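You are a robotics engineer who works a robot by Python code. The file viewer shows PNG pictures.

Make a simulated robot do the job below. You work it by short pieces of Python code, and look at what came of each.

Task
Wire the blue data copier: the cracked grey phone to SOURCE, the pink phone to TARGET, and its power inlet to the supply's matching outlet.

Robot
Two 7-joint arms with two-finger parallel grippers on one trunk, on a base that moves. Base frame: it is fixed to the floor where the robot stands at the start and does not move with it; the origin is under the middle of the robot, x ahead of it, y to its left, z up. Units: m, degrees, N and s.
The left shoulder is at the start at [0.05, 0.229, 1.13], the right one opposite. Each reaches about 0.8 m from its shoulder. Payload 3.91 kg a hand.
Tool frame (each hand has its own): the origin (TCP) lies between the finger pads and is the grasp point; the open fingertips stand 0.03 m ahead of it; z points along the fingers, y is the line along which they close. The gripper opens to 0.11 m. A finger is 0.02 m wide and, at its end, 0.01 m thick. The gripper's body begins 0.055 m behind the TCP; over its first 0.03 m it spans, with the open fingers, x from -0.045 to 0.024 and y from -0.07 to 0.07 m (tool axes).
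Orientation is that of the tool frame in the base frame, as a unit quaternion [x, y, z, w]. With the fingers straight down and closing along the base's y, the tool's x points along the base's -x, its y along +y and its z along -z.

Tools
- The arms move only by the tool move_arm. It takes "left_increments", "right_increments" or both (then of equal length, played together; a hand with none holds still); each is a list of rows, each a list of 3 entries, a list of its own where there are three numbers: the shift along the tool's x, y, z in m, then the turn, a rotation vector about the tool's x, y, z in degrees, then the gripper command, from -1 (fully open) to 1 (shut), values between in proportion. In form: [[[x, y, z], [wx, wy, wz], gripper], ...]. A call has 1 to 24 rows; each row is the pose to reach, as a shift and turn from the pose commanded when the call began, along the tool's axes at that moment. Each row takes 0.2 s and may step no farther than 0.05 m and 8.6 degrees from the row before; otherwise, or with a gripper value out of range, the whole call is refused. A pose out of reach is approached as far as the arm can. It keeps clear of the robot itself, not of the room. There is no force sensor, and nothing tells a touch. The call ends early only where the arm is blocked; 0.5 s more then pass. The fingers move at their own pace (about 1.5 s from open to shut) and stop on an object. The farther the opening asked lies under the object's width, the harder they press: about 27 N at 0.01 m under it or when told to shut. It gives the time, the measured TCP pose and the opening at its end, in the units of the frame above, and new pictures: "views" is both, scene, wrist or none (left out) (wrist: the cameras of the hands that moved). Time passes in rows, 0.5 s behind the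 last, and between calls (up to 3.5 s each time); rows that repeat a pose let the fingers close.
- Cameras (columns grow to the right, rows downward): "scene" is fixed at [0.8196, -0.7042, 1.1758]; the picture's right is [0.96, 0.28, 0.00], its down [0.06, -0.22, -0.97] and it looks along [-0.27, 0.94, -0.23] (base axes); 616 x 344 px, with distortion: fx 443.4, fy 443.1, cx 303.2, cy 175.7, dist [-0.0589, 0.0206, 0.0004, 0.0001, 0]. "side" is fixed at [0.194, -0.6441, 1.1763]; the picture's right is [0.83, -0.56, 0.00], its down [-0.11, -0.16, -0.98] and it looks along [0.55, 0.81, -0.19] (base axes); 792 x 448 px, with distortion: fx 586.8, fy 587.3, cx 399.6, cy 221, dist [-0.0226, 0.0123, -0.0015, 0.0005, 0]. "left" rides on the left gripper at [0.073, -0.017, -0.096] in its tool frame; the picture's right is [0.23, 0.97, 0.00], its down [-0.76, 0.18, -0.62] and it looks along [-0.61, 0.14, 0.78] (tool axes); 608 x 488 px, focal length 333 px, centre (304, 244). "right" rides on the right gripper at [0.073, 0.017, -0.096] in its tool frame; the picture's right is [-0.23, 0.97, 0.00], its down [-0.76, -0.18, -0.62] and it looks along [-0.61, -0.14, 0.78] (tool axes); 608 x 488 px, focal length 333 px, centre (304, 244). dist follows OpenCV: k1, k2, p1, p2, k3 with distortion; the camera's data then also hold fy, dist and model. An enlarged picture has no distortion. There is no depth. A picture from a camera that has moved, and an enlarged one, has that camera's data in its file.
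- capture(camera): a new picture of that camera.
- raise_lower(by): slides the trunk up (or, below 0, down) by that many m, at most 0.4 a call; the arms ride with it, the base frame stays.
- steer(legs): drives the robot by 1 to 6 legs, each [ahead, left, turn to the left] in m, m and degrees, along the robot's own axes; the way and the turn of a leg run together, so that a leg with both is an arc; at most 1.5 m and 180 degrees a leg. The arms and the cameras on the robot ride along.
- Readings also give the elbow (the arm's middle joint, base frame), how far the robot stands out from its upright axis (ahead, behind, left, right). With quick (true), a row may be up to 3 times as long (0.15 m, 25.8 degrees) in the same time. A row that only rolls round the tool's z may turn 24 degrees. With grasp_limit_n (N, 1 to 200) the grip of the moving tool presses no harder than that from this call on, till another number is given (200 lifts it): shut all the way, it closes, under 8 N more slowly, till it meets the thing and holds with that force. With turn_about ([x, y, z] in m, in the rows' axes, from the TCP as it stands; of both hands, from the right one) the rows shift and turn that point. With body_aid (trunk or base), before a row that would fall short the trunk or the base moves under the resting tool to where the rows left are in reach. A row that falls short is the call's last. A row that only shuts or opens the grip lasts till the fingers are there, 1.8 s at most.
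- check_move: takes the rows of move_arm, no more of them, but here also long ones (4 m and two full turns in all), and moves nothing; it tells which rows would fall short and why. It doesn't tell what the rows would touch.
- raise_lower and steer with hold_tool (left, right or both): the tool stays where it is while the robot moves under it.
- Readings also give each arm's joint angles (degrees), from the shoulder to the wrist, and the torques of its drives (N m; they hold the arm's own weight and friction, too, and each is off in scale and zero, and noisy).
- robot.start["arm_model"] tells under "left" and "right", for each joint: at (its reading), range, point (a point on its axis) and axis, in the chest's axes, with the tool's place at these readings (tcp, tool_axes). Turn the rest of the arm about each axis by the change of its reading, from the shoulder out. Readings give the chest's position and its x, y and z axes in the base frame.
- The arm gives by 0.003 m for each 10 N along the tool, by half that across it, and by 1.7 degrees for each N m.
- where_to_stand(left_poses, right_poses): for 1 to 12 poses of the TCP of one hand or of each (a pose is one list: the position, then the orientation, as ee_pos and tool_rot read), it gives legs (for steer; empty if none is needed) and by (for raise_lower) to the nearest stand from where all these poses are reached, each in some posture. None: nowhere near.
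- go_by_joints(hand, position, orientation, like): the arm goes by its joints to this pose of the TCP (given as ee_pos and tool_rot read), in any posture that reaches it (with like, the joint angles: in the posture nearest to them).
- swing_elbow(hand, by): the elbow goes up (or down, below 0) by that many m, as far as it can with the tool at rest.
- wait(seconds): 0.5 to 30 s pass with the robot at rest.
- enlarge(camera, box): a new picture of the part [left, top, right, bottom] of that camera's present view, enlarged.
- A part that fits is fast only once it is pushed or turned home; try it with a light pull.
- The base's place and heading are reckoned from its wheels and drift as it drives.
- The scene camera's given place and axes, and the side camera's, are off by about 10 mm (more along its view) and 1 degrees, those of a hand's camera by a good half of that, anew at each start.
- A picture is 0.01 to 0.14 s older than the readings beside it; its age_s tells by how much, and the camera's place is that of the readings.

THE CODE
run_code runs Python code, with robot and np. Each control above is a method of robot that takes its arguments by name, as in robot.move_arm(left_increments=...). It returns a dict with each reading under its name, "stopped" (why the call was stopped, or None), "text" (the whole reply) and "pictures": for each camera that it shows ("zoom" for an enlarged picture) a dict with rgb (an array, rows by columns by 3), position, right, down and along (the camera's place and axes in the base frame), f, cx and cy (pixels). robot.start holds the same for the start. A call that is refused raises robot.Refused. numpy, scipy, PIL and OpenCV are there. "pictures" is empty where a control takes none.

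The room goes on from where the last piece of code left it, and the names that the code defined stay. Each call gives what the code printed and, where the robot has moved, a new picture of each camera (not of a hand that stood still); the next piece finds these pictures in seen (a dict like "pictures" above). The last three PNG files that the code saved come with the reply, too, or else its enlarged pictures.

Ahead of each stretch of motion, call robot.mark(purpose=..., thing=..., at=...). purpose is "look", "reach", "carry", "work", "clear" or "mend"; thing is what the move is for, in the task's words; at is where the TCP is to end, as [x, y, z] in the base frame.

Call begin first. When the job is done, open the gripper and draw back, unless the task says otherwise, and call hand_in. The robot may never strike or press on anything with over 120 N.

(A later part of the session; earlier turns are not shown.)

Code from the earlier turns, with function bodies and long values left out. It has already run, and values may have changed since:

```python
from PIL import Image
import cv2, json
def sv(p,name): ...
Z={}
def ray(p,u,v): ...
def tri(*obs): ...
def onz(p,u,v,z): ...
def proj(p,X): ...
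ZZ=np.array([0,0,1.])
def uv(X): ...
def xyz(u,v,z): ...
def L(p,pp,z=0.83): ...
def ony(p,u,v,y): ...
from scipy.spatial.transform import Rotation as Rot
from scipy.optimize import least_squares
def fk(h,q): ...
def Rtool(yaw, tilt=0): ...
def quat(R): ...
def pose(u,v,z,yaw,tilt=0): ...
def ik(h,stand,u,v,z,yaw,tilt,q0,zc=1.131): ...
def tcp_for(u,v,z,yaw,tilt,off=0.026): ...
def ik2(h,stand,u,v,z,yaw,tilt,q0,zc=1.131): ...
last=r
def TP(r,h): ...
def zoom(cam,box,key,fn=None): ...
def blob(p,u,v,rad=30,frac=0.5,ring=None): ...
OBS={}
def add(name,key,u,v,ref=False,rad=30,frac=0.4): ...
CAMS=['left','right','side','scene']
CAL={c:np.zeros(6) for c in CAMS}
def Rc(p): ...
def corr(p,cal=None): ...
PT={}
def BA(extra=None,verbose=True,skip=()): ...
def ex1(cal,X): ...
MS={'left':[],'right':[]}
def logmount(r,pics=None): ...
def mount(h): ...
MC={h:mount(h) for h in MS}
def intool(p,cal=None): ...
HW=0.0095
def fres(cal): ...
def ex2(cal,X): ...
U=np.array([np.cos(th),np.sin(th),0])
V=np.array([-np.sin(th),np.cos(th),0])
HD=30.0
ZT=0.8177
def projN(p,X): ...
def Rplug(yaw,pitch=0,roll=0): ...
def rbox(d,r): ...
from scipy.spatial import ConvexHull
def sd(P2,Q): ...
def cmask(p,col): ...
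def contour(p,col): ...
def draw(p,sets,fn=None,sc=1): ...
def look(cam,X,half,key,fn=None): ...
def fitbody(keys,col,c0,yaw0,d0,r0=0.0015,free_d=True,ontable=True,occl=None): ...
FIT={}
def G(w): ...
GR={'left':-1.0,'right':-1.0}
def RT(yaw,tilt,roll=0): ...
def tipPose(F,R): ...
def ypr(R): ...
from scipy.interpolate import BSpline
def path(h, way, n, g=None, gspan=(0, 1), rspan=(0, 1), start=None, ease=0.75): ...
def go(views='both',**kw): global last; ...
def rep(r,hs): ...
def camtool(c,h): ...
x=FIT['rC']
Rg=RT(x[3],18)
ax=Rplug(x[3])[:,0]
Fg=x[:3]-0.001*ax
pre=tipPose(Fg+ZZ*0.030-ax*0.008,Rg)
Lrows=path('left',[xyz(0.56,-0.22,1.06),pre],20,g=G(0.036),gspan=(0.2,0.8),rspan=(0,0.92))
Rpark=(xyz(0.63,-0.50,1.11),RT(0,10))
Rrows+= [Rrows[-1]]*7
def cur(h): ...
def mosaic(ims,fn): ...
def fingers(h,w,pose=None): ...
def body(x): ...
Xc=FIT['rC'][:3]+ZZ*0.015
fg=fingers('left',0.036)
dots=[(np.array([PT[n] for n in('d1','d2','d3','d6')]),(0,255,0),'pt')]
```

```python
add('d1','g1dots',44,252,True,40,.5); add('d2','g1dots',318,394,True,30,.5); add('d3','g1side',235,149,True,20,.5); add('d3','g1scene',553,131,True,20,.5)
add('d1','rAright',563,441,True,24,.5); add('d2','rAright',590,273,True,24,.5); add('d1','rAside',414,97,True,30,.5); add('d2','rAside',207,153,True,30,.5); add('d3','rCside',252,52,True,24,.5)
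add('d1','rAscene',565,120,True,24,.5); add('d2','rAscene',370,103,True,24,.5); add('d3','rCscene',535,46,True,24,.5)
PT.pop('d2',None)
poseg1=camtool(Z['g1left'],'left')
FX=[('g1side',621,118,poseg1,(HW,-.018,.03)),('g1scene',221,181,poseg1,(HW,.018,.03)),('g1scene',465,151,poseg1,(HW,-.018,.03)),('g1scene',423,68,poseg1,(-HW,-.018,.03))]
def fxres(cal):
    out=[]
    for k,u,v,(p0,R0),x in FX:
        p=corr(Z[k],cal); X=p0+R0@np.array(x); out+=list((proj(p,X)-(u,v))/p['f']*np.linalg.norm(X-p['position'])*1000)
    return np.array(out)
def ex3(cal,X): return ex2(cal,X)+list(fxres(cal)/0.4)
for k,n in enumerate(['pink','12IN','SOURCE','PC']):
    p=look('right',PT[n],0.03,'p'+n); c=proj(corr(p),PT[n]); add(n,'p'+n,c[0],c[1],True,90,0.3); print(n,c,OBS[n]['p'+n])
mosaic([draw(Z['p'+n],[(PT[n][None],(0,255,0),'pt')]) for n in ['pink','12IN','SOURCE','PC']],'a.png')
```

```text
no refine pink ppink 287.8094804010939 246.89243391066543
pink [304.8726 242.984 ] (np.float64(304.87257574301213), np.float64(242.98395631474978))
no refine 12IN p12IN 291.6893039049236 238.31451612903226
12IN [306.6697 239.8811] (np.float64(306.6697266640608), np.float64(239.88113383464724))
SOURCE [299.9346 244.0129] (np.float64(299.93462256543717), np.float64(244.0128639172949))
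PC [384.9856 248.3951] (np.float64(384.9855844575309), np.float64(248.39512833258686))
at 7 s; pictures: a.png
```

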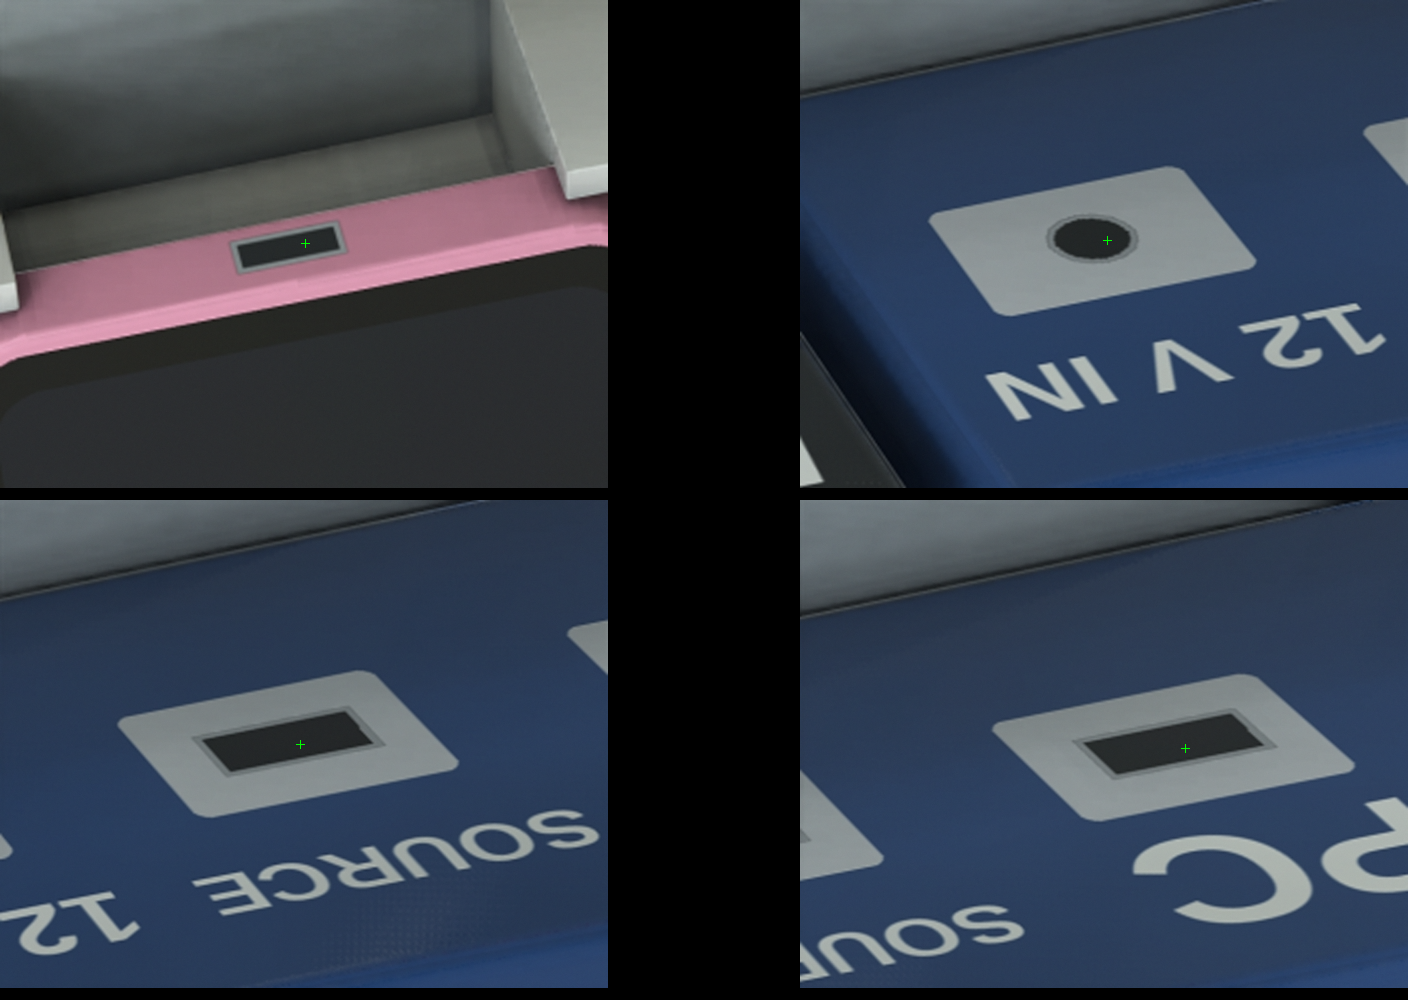

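```python
for n,u,v in [('pink',288,247),('12IN',292,238),('SOURCE',288,241),('PC',375,244)]: add(n,'p'+n,u,v,True,120,0.3)
for n in('rA','rC','yA','yC','w1','w2'): OBS.pop(n)
MC={h:mount(h) for h in MS}
poseg1=camtool(Z['g1left'],'left'); FX=[(a,b,c,poseg1,e) for a,b,c,d,e in FX]
BA(ex3); print(fres(CAL).round(1),fxres(CAL).round(1))
FIT['rC'],M=fitbody(['rC'+c for c in CAMS]+['g1left'],'r',FIT['rC'][:3],94,FIT['rC'][6:9])
FIT['rA'],M=fitbody(['rA'+c for c in CAMS]+['g1dots'],'r',FIT['rA'][:3],93,FIT['rA'][6:9])
for n,d0 in [('yC',FIT['rC'][6:9]),('yA',FIT['rA'][6:9])]:
    ks=[]
    for cam in CAMS[1:]: look(cam,PT[n],0.04,n+cam); ks.append(n+cam)
    FIT[n],M=fitbody(ks+['r2'],'y',PT[n],0,np.array(d0))
    mosaic([draw(Z[k],[(M,(0,255,0),'hull')]) for k in ks],n+'.png')
print(uv(cur('left')[0]+cur('left')[1][:,2]*0.03))
```

```text
res sheetbr sheet [-1.44  0.78]
left [ 0.3 -1.6  3.6] [ 0.13 -0.01 -0.04]
right [-1.3 -3.5 -5.1] [-0.1  -0.23 -0.05]
side [-0.3 -2.  -4.4] [-0.21 -0.08  0.43]
scene [9.4 4.3 5.3] [-0.95 -1.    0.18]
TARGET [ 0.822  -0.1518  0.8516]
PC [ 0.8218 -0.1928  0.8516]
SOURCE [ 0.8219 -0.2349  0.8516]
12IN [ 0.8219 -0.2758  0.8516]
5V [ 0.8218 -0.3248  0.8516]
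12V [ 0.8218 -0.3667  0.8516]
pink [ 0.8219 -0.4369  0.8513]
grey [ 0.8219 -0.0768  0.8518]
crack [ 0.8803 -0.0832  0.8568]
d1 [ 0.7075 -0.2176  0.8183]
d2 [ 0.6771 -0.2027  0.8184]
d3 [ 0.6234 -0.1852  0.8186]
d4 [ 0.7918 -0.1462  0.8183]
d5 [ 0.8083 -0.0877  0.8184]
d6 [ 0.5808 -0.3056  0.8184]
sheetbr [ 0.7508 -0.0189  0.8239]
[ 0.3  0.4  0.4 -0.1 -0.2 -0.  -0.1 -0.2  0.5  0.4  0.2 -0.  -0.8  0.
 -0.4 -0.1] [-0.2 -0.3  1.1 -0.1 -0.1 -0.1 -0.1  0.2]
centre [ 0.5681 -0.2404  0.8236] ypr [93.7 -2.6  1.3] dims [23.9 12.   7.   1.4] rms [0.19, 0.15, 0.19, 0.14, 0.2]
centre [ 0.6509 -0.2437  0.824 ] ypr [93.  -2.2  0.9] dims [26.9 15.5  8.4  1.3] rms [0.12, 0.24, 0.17, 0.09, 0.08]
centre [ 0.7262 -0.4271  0.8222] ypr [-5.1 -2.4  2.9] dims [24.9 12.2  7.   2. ] rms [0.28, 0.19, 0.11, 0.27]
centre [ 0.7321 -0.3435  0.8231] ypr [-7.5 -2.   0.3] dims [27.4 15.1  8.5  1.4] rms [0.24, 0.21, 0.09, 0.39]
[ 0.5687 -0.2514  0.8512]
at 7 s; pictures: yC.png, yA.png
```

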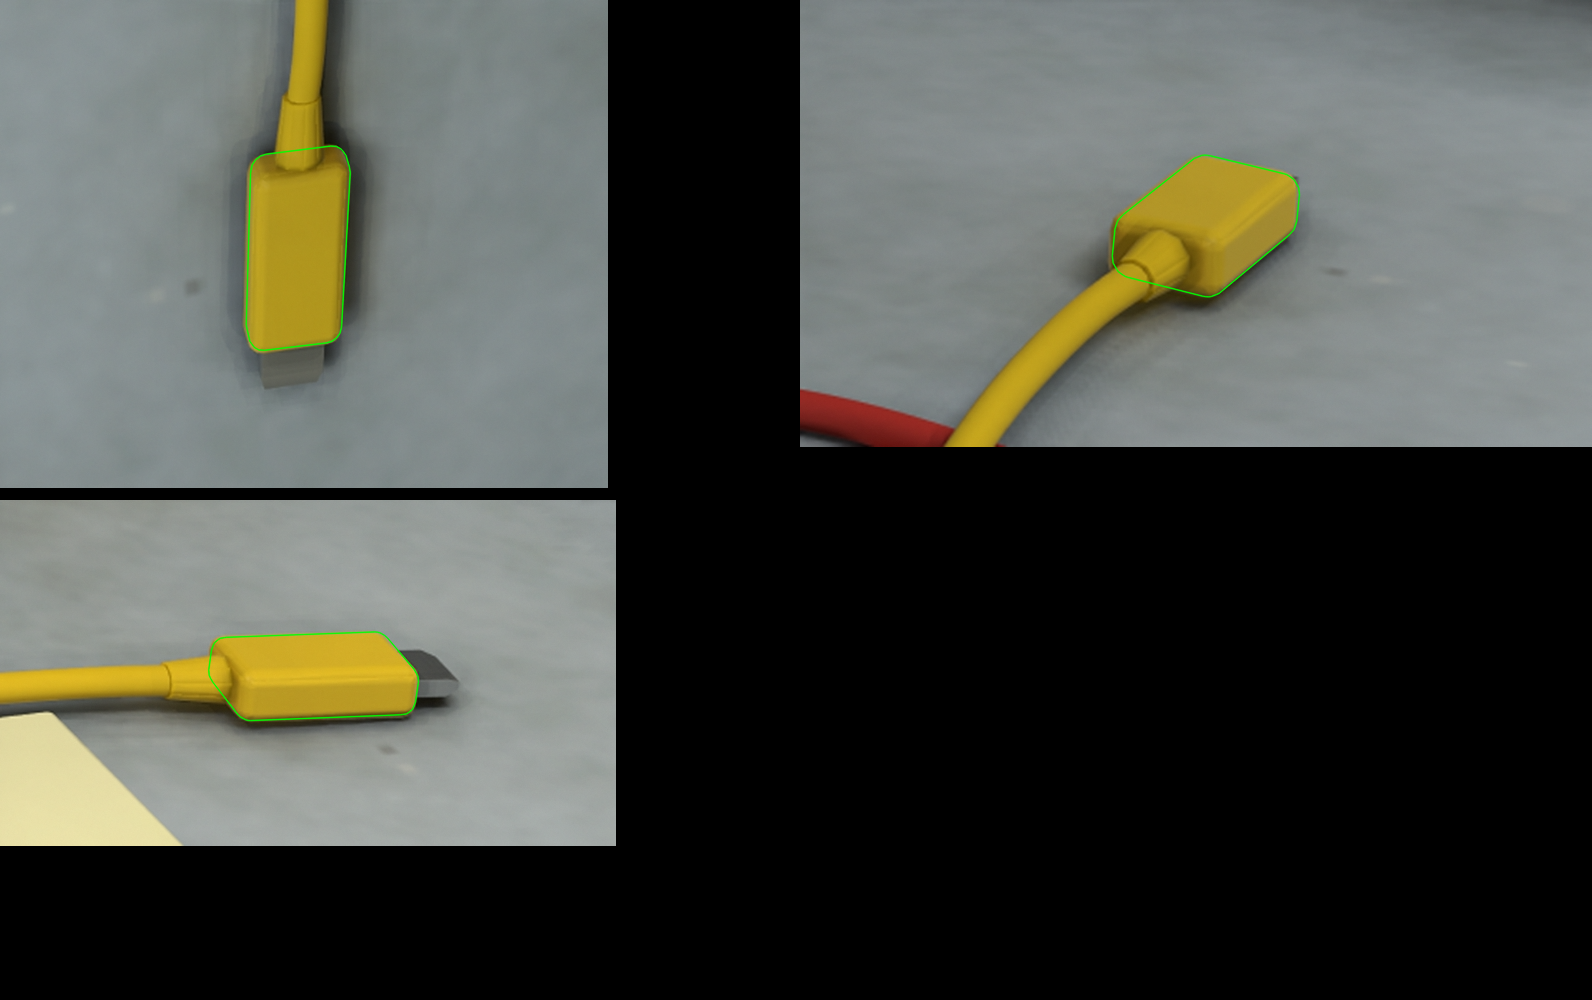

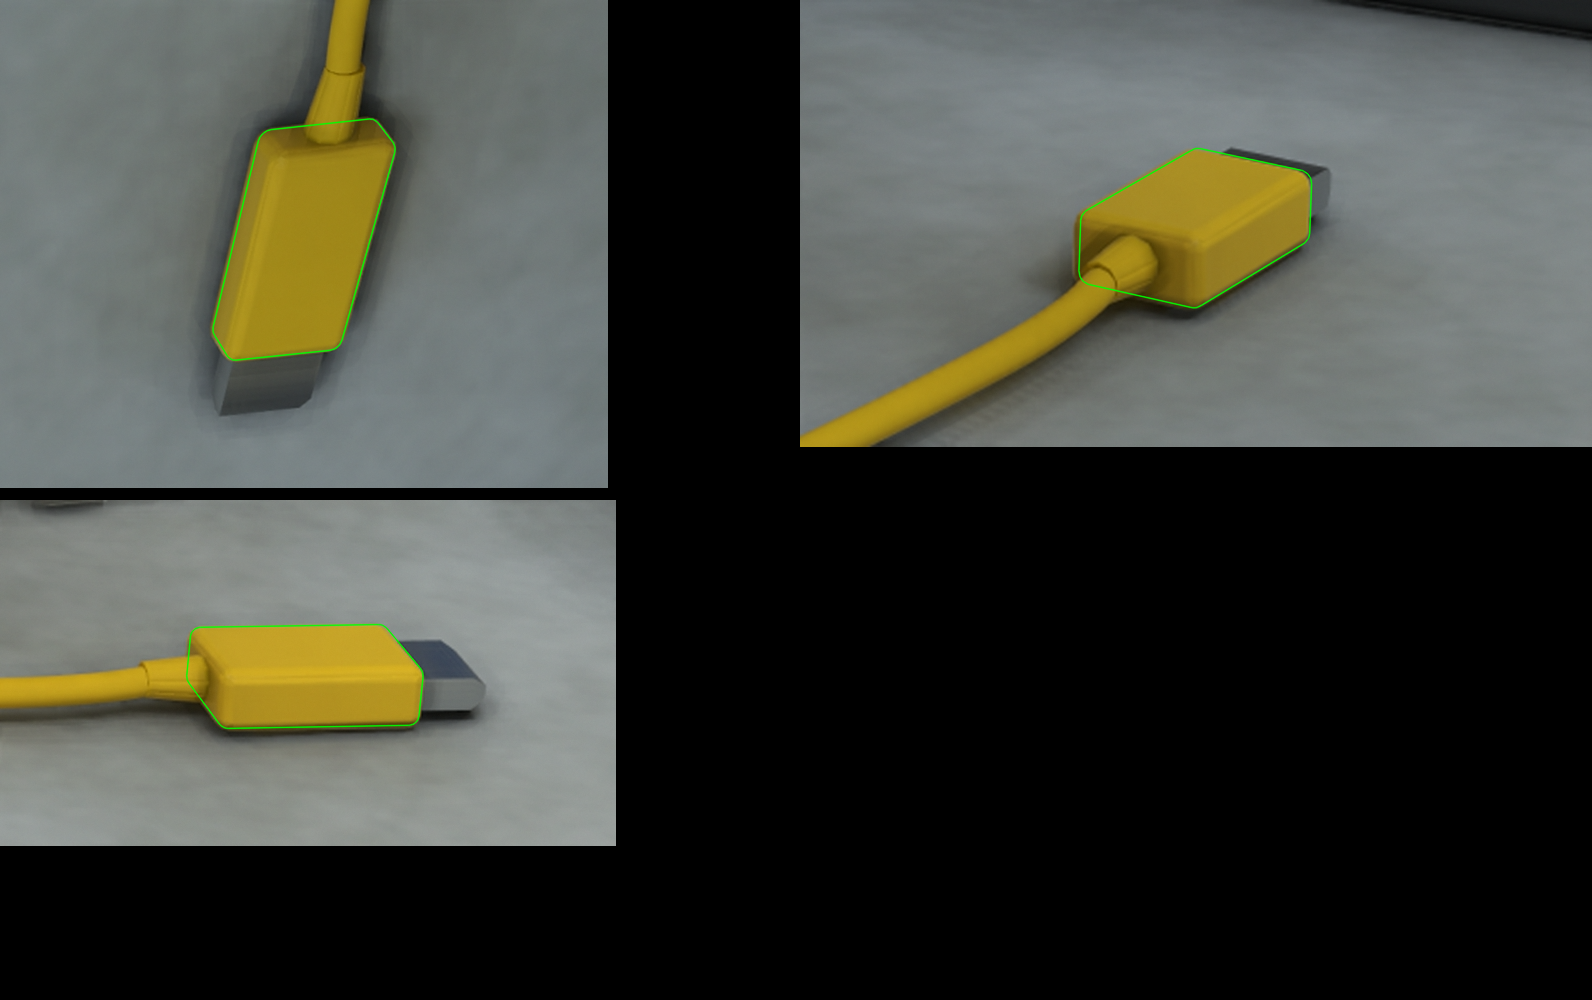

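```python
ZT=0.8184
x=FIT['rC']; Rg=RT(x[3],18); ax=Rplug(x[3])[:,0]
Fg=x[:3]-0.001*ax; Fg[2]=ZT+0.0037
rows=path('left',[tipPose(Fg,Rg)],5,g=G(0.028)); rows+=[rows[-1]]+[[rows[-1][0],rows[-1][1],1.0]]
r=go(left=rows,views='none')
pose=cur('left'); print(uv(pose[0]+pose[1][:,2]*0.03),ypr(pose[1]),uv(Fg))
for cam in ('left','side','scene'): look(cam,x[:3]+ZZ*0.003,0.03,'h1'+cam)
fg=fingers('left',r['left_opening'],pose)
mosaic([draw(Z['h1'+c],[(body(FIT['rC']),(0,255,0),'hull')]+fg) for c in('side','left','scene')],'a.png')
```

```text
t 8.3 stopped None
left F [ 0.567  -0.2397  0.8226] ypr [93.86 17.85  0.01] open 0.0117 q [95.4, -19.3, -113.5, 78.2, -73.9, 83.7, 15.4] el [ 0.6155 -0.0337  1.1478] tq [7.76, 0.2, 6.29, -0.76, 0.12, 0.09, -0.04]
[ 0.5688 -0.2406  0.8221] [93.7752 17.8397 -0.069 ] [ 0.5682 -0.2414  0.8221]
at 8 s; pictures: scene, left, side, a.png
```

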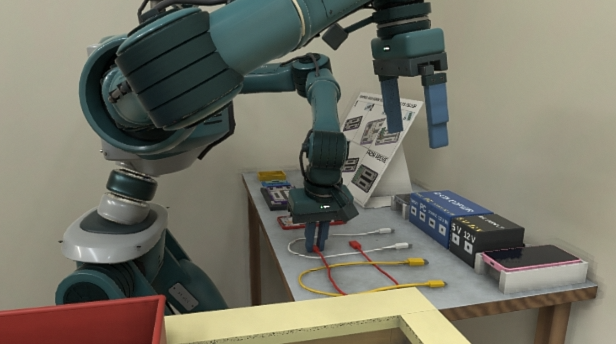

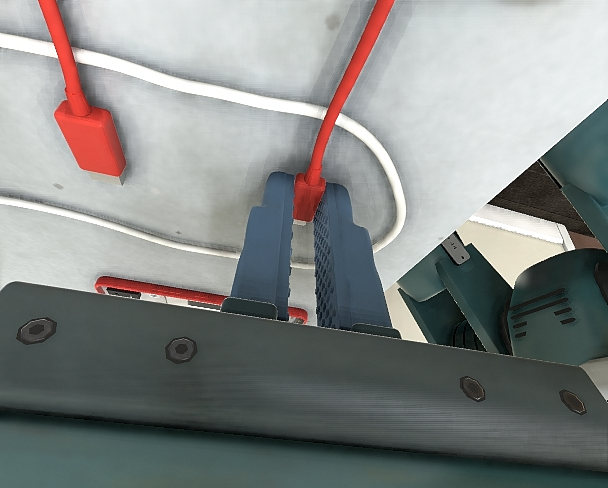

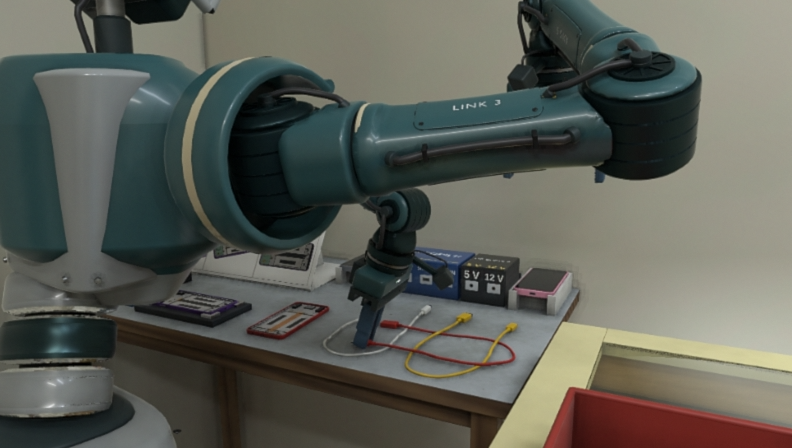

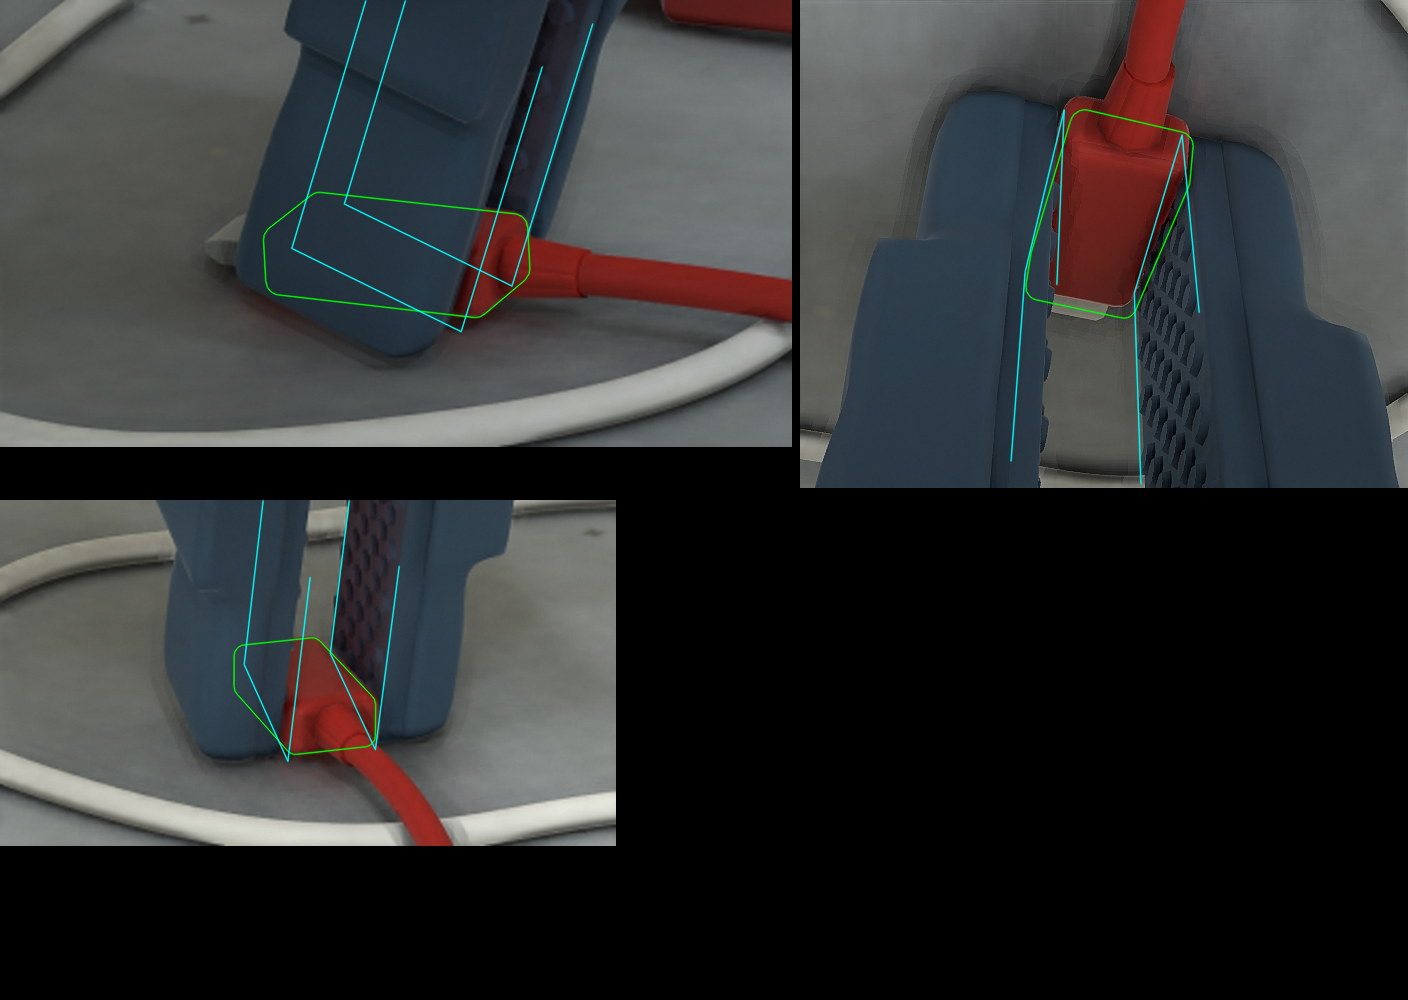

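```python
pg,_=tipPose(Fg,Rg); x=FIT['rC']
HELD=dict(c=Rg.T@(x[:3]-pg),R=Rg.T@Rplug(x[3],x[4],0),L=0.012,tip=0.007); HELD['c'][1]=0
def toolfor(tipX,yaw=0,pitch=0,roll=0):
    Rp=Rplug(yaw,pitch,roll); R=Rp@HELD['R'].T; c=tipX-Rp[:,0]*(HELD['L']+HELD['tip']); return c-R@HELD['c'],R
CMD={'left':(pg,Rg)}
tgt=toolfor(PT['grey']-U*0.008)
print(uv(tgt[0]),ypr(tgt[1]))
rows=path('left',[pg+ZZ*0.05+V*0.02,xyz(0.585,-0.03,0.925),xyz(0.70,-0.045,0.905),xyz(0.74,-0.077,0.882),tgt],22,rspan=(0.15,0.92),start=CMD['left'])
P=np.array([uv(pg+Rg@np.array(q[0])) for q in rows]); print(P[::2])
print(robot.check_move(left_increments=rows)['text'])
```

```text
[ 0.7834 -0.0768  0.8783] [ 0.     20.5745 -0.    ]
[[ 0.5688 -0.2478  0.8568]
 [ 0.5694 -0.2332  0.8756]
 [ 0.5713 -0.2036  0.8945]
 [ 0.5744 -0.1618  0.9077]
 [ 0.5788 -0.1127  0.9149]
 [ 0.5937 -0.0627  0.9193]
 [ 0.6361 -0.037   0.9161]
 [ 0.6842 -0.0453  0.9063]
 [ 0.7218 -0.0624  0.8925]
 [ 0.7532 -0.0745  0.8824]
 [ 0.7767 -0.0767  0.8789]]
every row is in reach
at 8 s; pictures: scene, side
```

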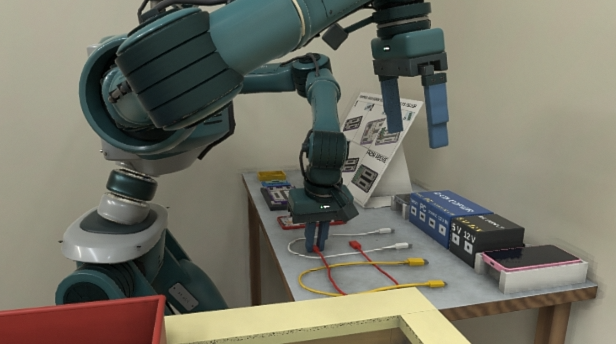

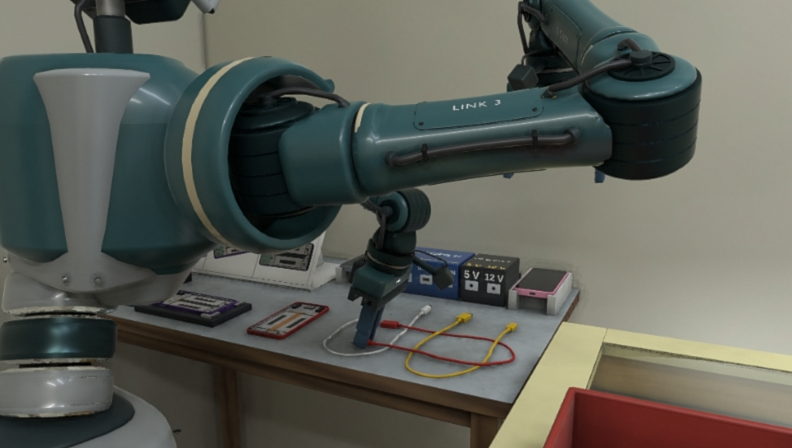

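```python
robot.mark(purpose='carry',thing='small plug of the red lead to the cracked grey phone',at=list(map(float,tgt[0])))
r=go(left=rows); CMD['left']=tgt
def tipmodel(w,t,L0,l,ch=0.0008,cl=0.0015):
    return np.array([[xx,sy*(w/2-d),sz*(t/2-d)] for xx,d in((L0,0),(L0+l-cl,0),(L0+l,ch)) for sy in(-1,1) for sz in(-1,1)])
def sock(c,w,t): return np.array([c+V*a*w/2+ZZ*b*t/2 for a,b in((-1,-1),(1,-1),(1,1),(-1,1))])
def heldsets(pose,dims,tw,tt):
    p,R=pose; c=p+R@HELD['c']; Rp=R@HELD['R']
    return [(rbox(dims,0.0014)@Rp.T+c,(0,255,0),'hull'),(tipmodel(tw,tt,HELD['L'],HELD['tip'])@Rp.T+c,(255,255,0),'hull')]
for cam in ('left','side','scene'): look(cam,PT['grey']-U*0.012,0.025,'i1'+cam)
sets=heldsets(CMD['left'],[.024,.012,.007],.0083,.0026)+[(sock(PT['grey'],.009,.0034),(255,0,255),'closed')]
mosaic([draw(Z['i1'+c],sets) for c in('side','left','scene')],'a.png')
print('cmd F',uv(tgt[0]+tgt[1][:,2]*0.03))
```

```text
t 13.2 stopped None
left F [ 0.7954 -0.0757  0.8517] ypr [-0.27 20.6   0.38] open 0.0116 q [104.0, 22.5, -120.8, 99.5, -103.4, 62.0, -89.3] el [0.6488 0.1866 1.1893] tq [10.09, 0.63, 7.37, -0.87, -0.37, -0.16, 0.01]
   by cam F [ 0.7938 -0.0753  0.8499] [-0.16 20.57  0.34]
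cmd F [ 0.794  -0.0768  0.8502]
at 14 s; pictures: scene, left, side, a.png
```

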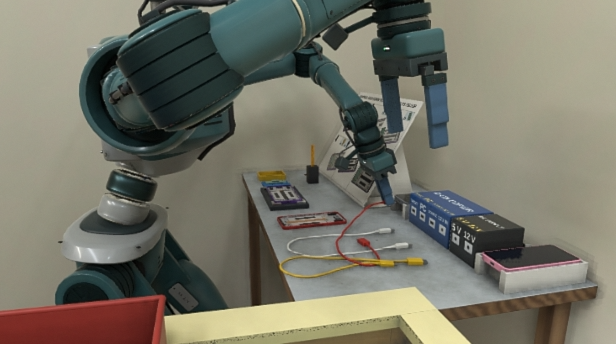

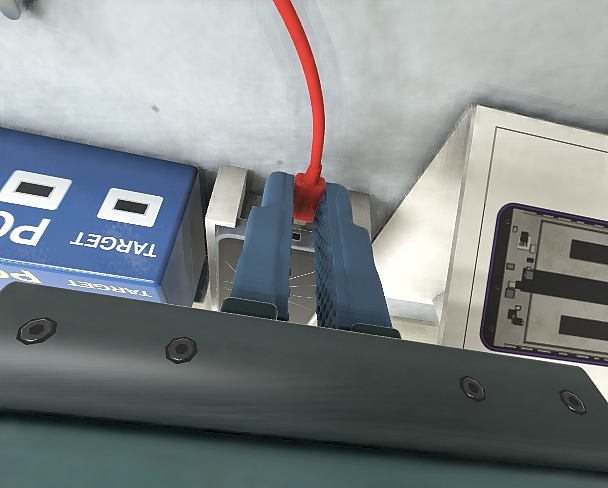

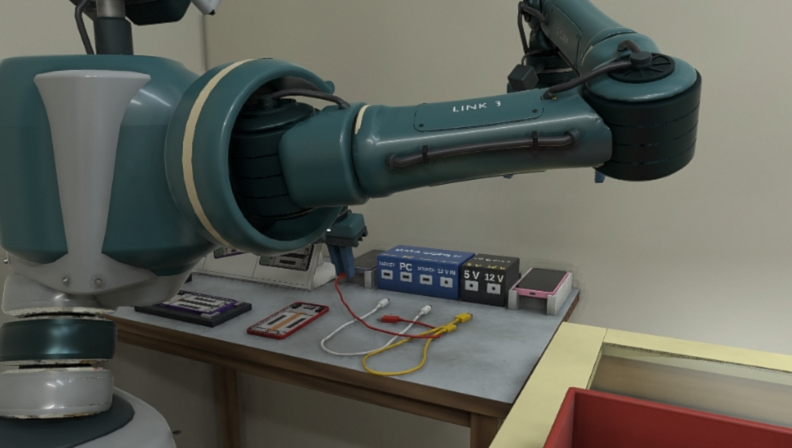

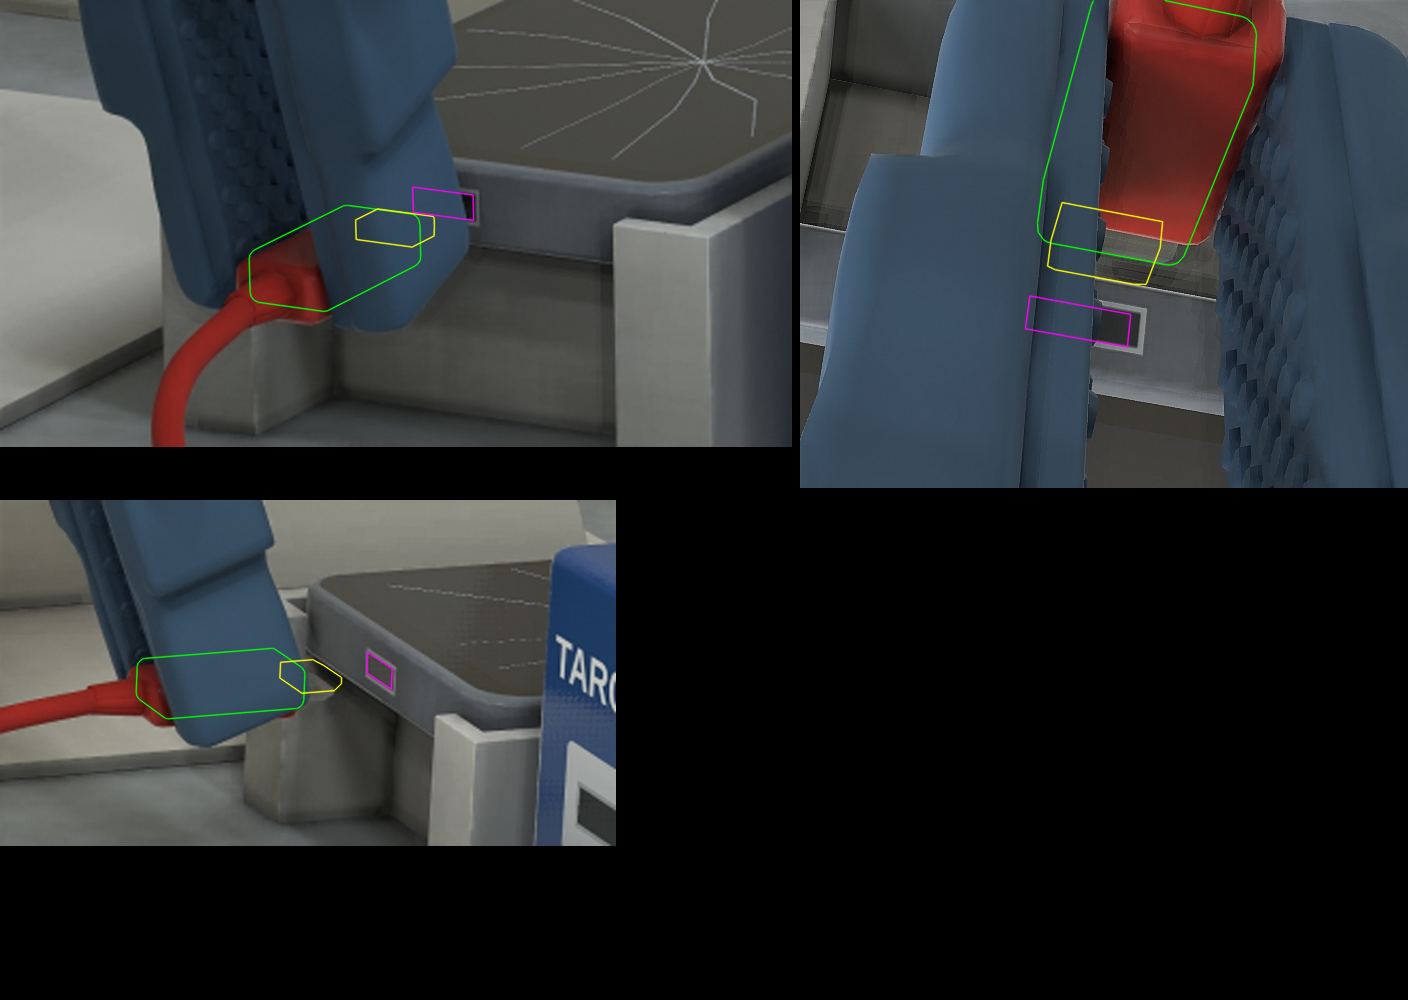

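```python
def onplane(p,u,v,X0,n):
    o,d=ray(corr(p),u,v); return o+d*((X0-o)@n)/(d@n)
for k,n,cs in [('ppink','pink',[(236,245),(335,226),(341,249),(241,268)]),('ppink','pink',[(229,241),(339,221),(347,252),(237,274)]),('pSOURCE','SOURCE',[(202,241),(347,211),(374,241),(231,270)]),('p12IN','12IN',[(253,240),(331,236),(286,218),(297,259)]),('sg','grey',[(270,247),(331,254),(331,281),(270,274)])]:
    print(n,[((uv(onplane(Z[k],a,b,PT[n],U))-uv(PT[n]))[1:]*1000).round(1) for a,b in cs])
ims=[]
for n,tw,tt,l in [('yC',.0083,.0026,.007),('rC',.0083,.0026,.007)]:
    x=FIT[n]; Rp=Rplug(*x[3:6])
    for c in (['right','scene'] if n=='yC' else ['right','side']):
        p=Z[n+c]; im=draw(p,[(tipmodel(tw,tt,x[6]/2,l)@Rp.T+x[:3],(255,0,255),'hull')],sc=4); cc=(projN(corr(p),x[:3]+Rp[:,0]*0.015)[0]*4).astype(int)
        ims.append(im[max(0,cc[1]-230):cc[1]+230,max(0,cc[0]-300):cc[0]+300])
mosaic(ims,'a.png')
for cam in ('left','side','scene'): look(cam,PT['grey']-U*0.006,0.012 if cam=='left' else 0.016,'i2'+cam)
mosaic([Z['i2'+c]['rgb'] for c in('side','left','scene')],'b.png')
```

```text
pink [array([-5.1, -1.6]), array([ 4.7, -1.5]), array([4.6, 2.1]), array([-5.2,  2. ])]
pink [array([-5.6, -2.4]), array([ 5.3, -2.1]), array([5.1, 2.7]), array([-5.8,  2.7])]
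SOURCE [array([-6.7, -2.6]), array([ 6.9, -2.8]), array([6.8, 2.6]), array([-6.5,  2.6])]
12IN [array([-3.4, -0.9]), array([3.2, 0.8]), array([ 0.7, -3.2]), array([-1. ,  3.2])]
grey [array([4.5, 1.8]), array([-5. ,  1.9]), array([-4.9, -1.9]), array([ 4.6, -2. ])]
at 14 s; pictures: a.png, b.png
```

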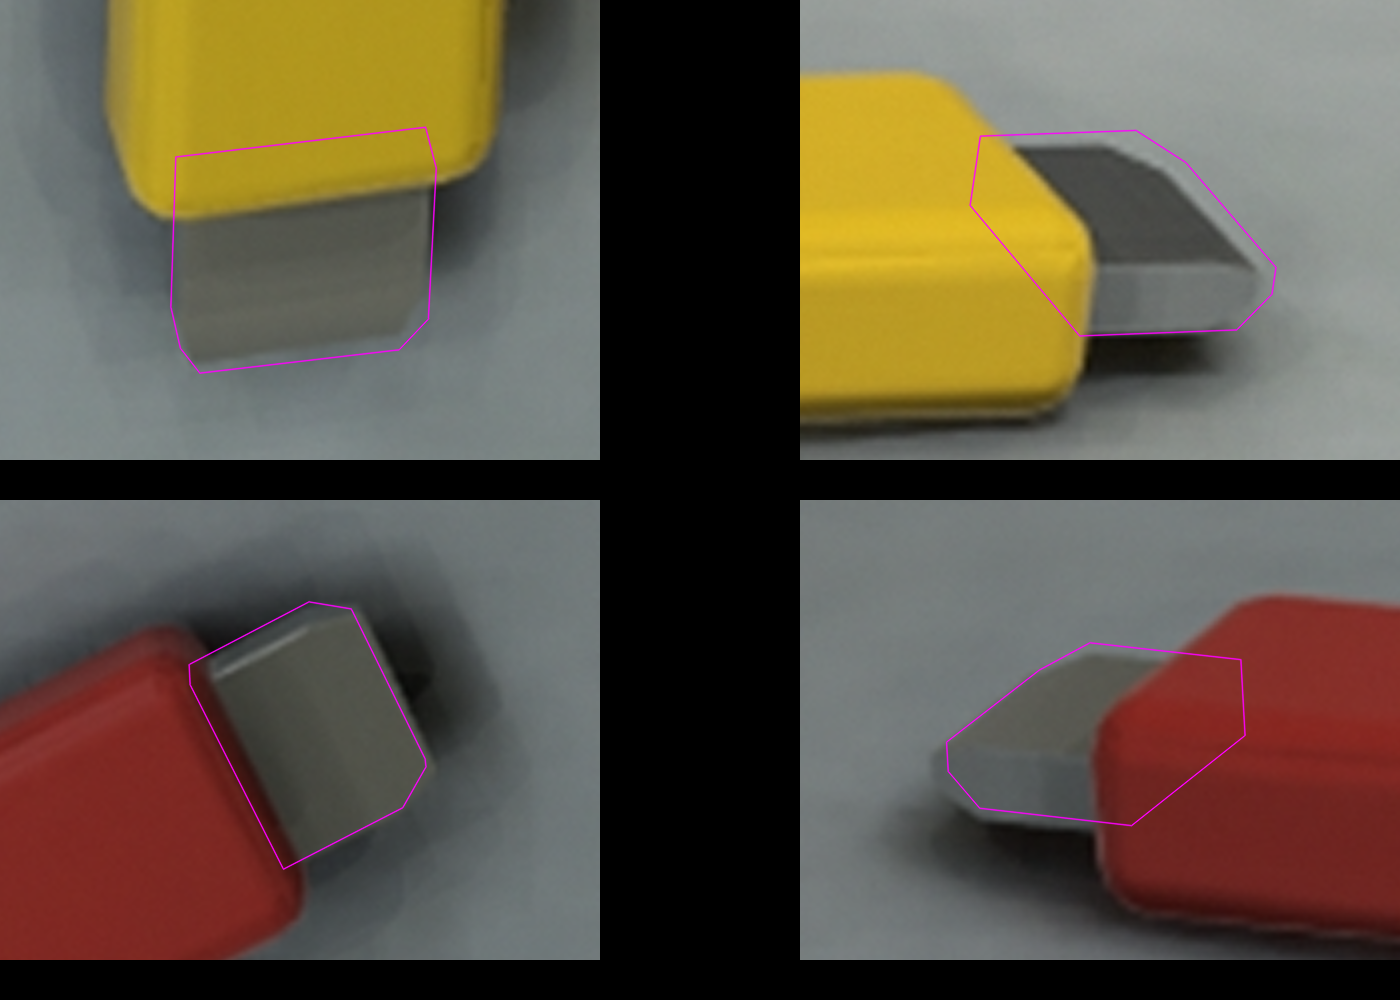

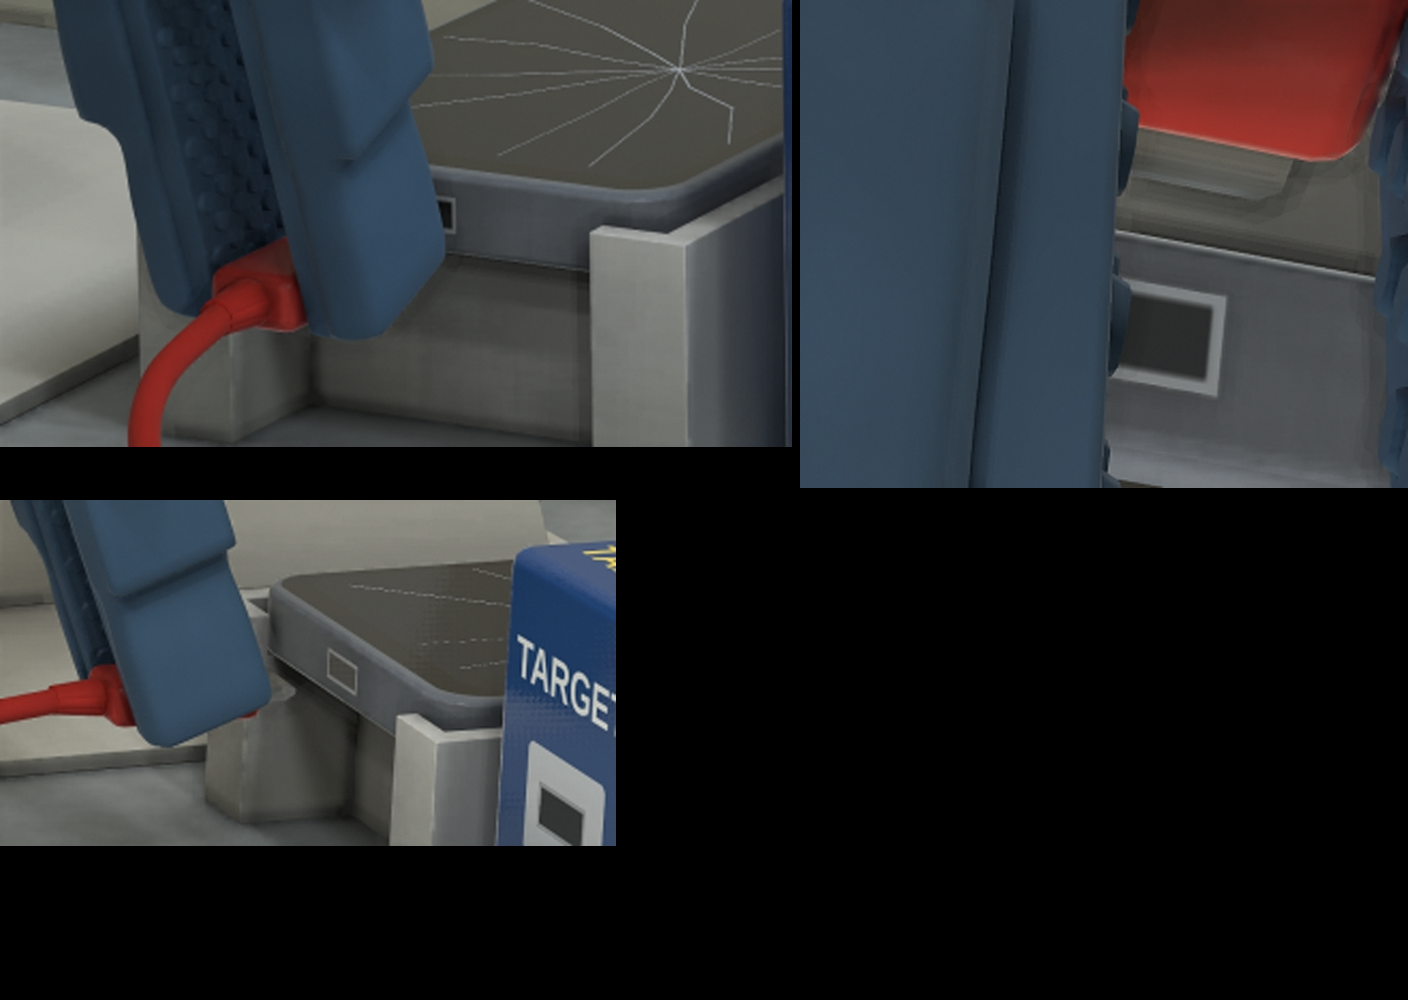

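```python
def relsolve(S0,refs,obs,Rp=None,x0=(-0.008,0,0)):
    # refs: key->[(offset uvz from socket centre,px)], obs: [(key,offset in plug frame from tip end,px)]
    Rp=Rplug(0) if Rp is None else Rp; Q={}
    for k,l in refs.items():
        q=corr(Z[k]); e=np.mean([np.array(px)-proj(q,S0+xyz(*o)) for o,px in l],0); d=(S0-q['position'])@q['along']
        q['position']=q['position']-(q['right']*e[0]+q['down']*e[1])*d/q['f']; Q[k]=q; print(k,'shift mm',(e*d/q['f']*1000).round(2))
    def f(x): return np.concatenate([(proj(Q[k],S0+xyz(*x)+Rp@np.array(o))-px)/Q[k]['f']*np.linalg.norm(S0-Q[k]['position'])*1000 for k,o,px in obs])
    s=least_squares(f,x0,x_scale=0.001); print('tip - socket (u,v,z) mm',(s.x*1000).round(2),'res',s.fun.round(2)); return s.x,Q
refs={'i2left':[((0,.0048,-.0019),(413,305)),((0,.0048,.0019),(406,381))],'i2scene':[((0,0,0),(342.5,171))],'i2side':[((0,-.0048,.0019),(453,201)),((0,-.0048,-.0019),(453,229))]}
off,Q=relsolve(PT['grey'],refs,[('i2left',(0,.00335,.0005),(471,199)),('i2scene',(0,-.00335,0),(295,191))])
def drawQ(q,sets,sc=1):
    im=cv2.resize(q['rgb'],None,fx=sc,fy=sc,interpolation=cv2.INTER_CUBIC).copy()
    for X,col,kind in sets:
        P=(projN(q,X)+0.5)*sc-0.5
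        if kind=='hull': P=P[ConvexHull(P).vertices]
        cv2.polylines(im,[np.round(P*16).astype(np.int32)],kind!='open',col,1,cv2.LINE_AA,4)
    return im
DIM={'C':dict(d=[.024,.012,.007],tw=.0083,tt=.0026,l=.007,sw=.0096,st=.0038),'A':dict(d=[.027,.0155,.0084],tw=.012,tt=.0045,l=.010,sw=.0133,st=.0056)}
def plugsets(tip,Rp,kind):
    D=DIM[kind]; c=tip-Rp[:,0]*(D['l']+D['d'][0]/2); L=D['d'][0]/2
    boot=np.array([[-L-a,rr*np.cos(t),rr*np.sin(t)] for a,rr in((0,.003),(.009,.0022)) for t in np.linspace(0,6.28,16)])
    return [(rbox(D['d'],0.0014)@Rp.T+c,(0,255,0),'hull'),(tipmodel(D['tw'],D['tt'],L,D['l'])@Rp.T+c,(255,255,0),'hull'),(boot@Rp.T+c,(0,255,255),'hull')]
sets=plugsets(PT['grey']+xyz(*off),Rplug(0),'C')+[(sock(PT['grey'],.0096,.0038),(255,0,255),'closed')]
a=drawQ(Q['i2side'],sets,3)[600:1100,450:1250]; b=drawQ(Q['i2scene'],sets,3)[350:850,100:1200]
mosaic([a,drawQ(Q['i2left'],sets),b[:,:800],b[:,500:]],'a.png')
```

```text
i2left shift mm [ 0.63 -0.09]
i2scene shift mm [0.33 0.13]
i2side shift mm [ 0.24 -0.01]
tip - socket (u,v,z) mm [-8.56  2.02 -2.18] res [ 0.01 -0.06  0.03 -0.05]
at 14 s; pictures: a.png
```

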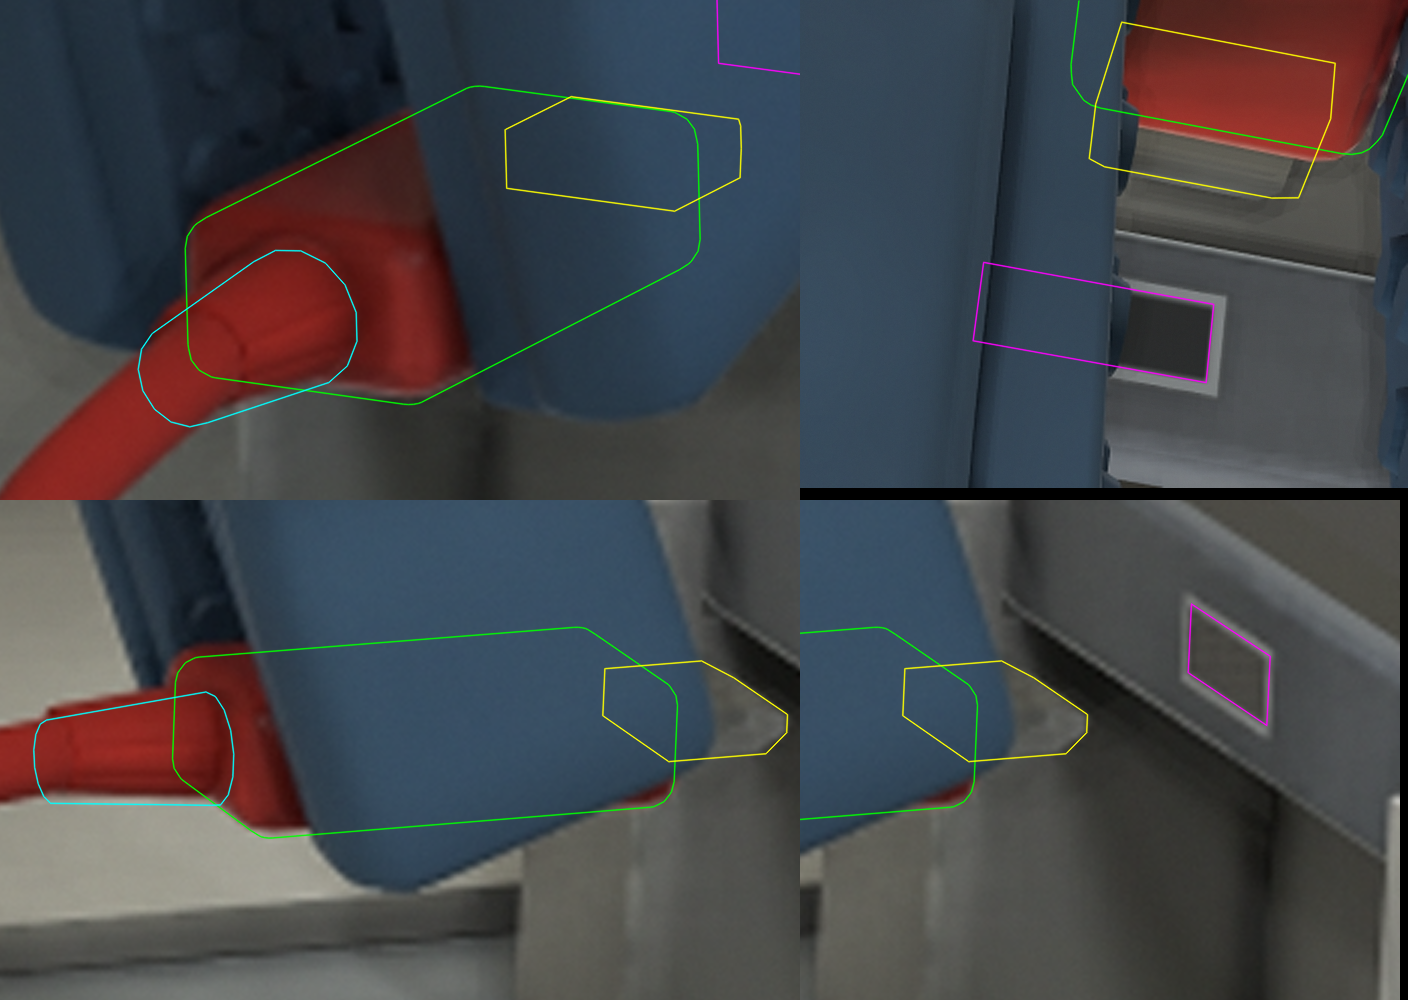

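```python
off,Q=relsolve(PT['grey'],refs,[('i2left',(-.0015,.00415,.0013),(471,199)),('i2scene',(0,-.00335,0),(295,191))],Rplug(0,-1.3))
sets=plugsets(PT['grey']+xyz(*off),Rplug(0,-1.3),'C')+[(sock(PT['grey'],.0096,.0038),(255,0,255),'closed')]
a=drawQ(Q['i2side'],sets,3)[600:1100,450:1250]; b=drawQ(Q['i2scene'],sets,3)[350:850,100:1200]
q=corr(Z['i1left']); q['position']=Q['i2left']['position']
mosaic([a,drawQ(Q['i2left'],sets),b[:,:800],drawQ(q,sets)],'a.png')
```

```text
i2left shift mm [ 0.63 -0.09]
i2scene shift mm [0.33 0.13]
i2side shift mm [ 0.24 -0.01]
tip - socket (u,v,z) mm [-9.06  0.9  -1.74] res [ 0.02 -0.13  0.08 -0.11]
at 14 s; pictures: a.png
```

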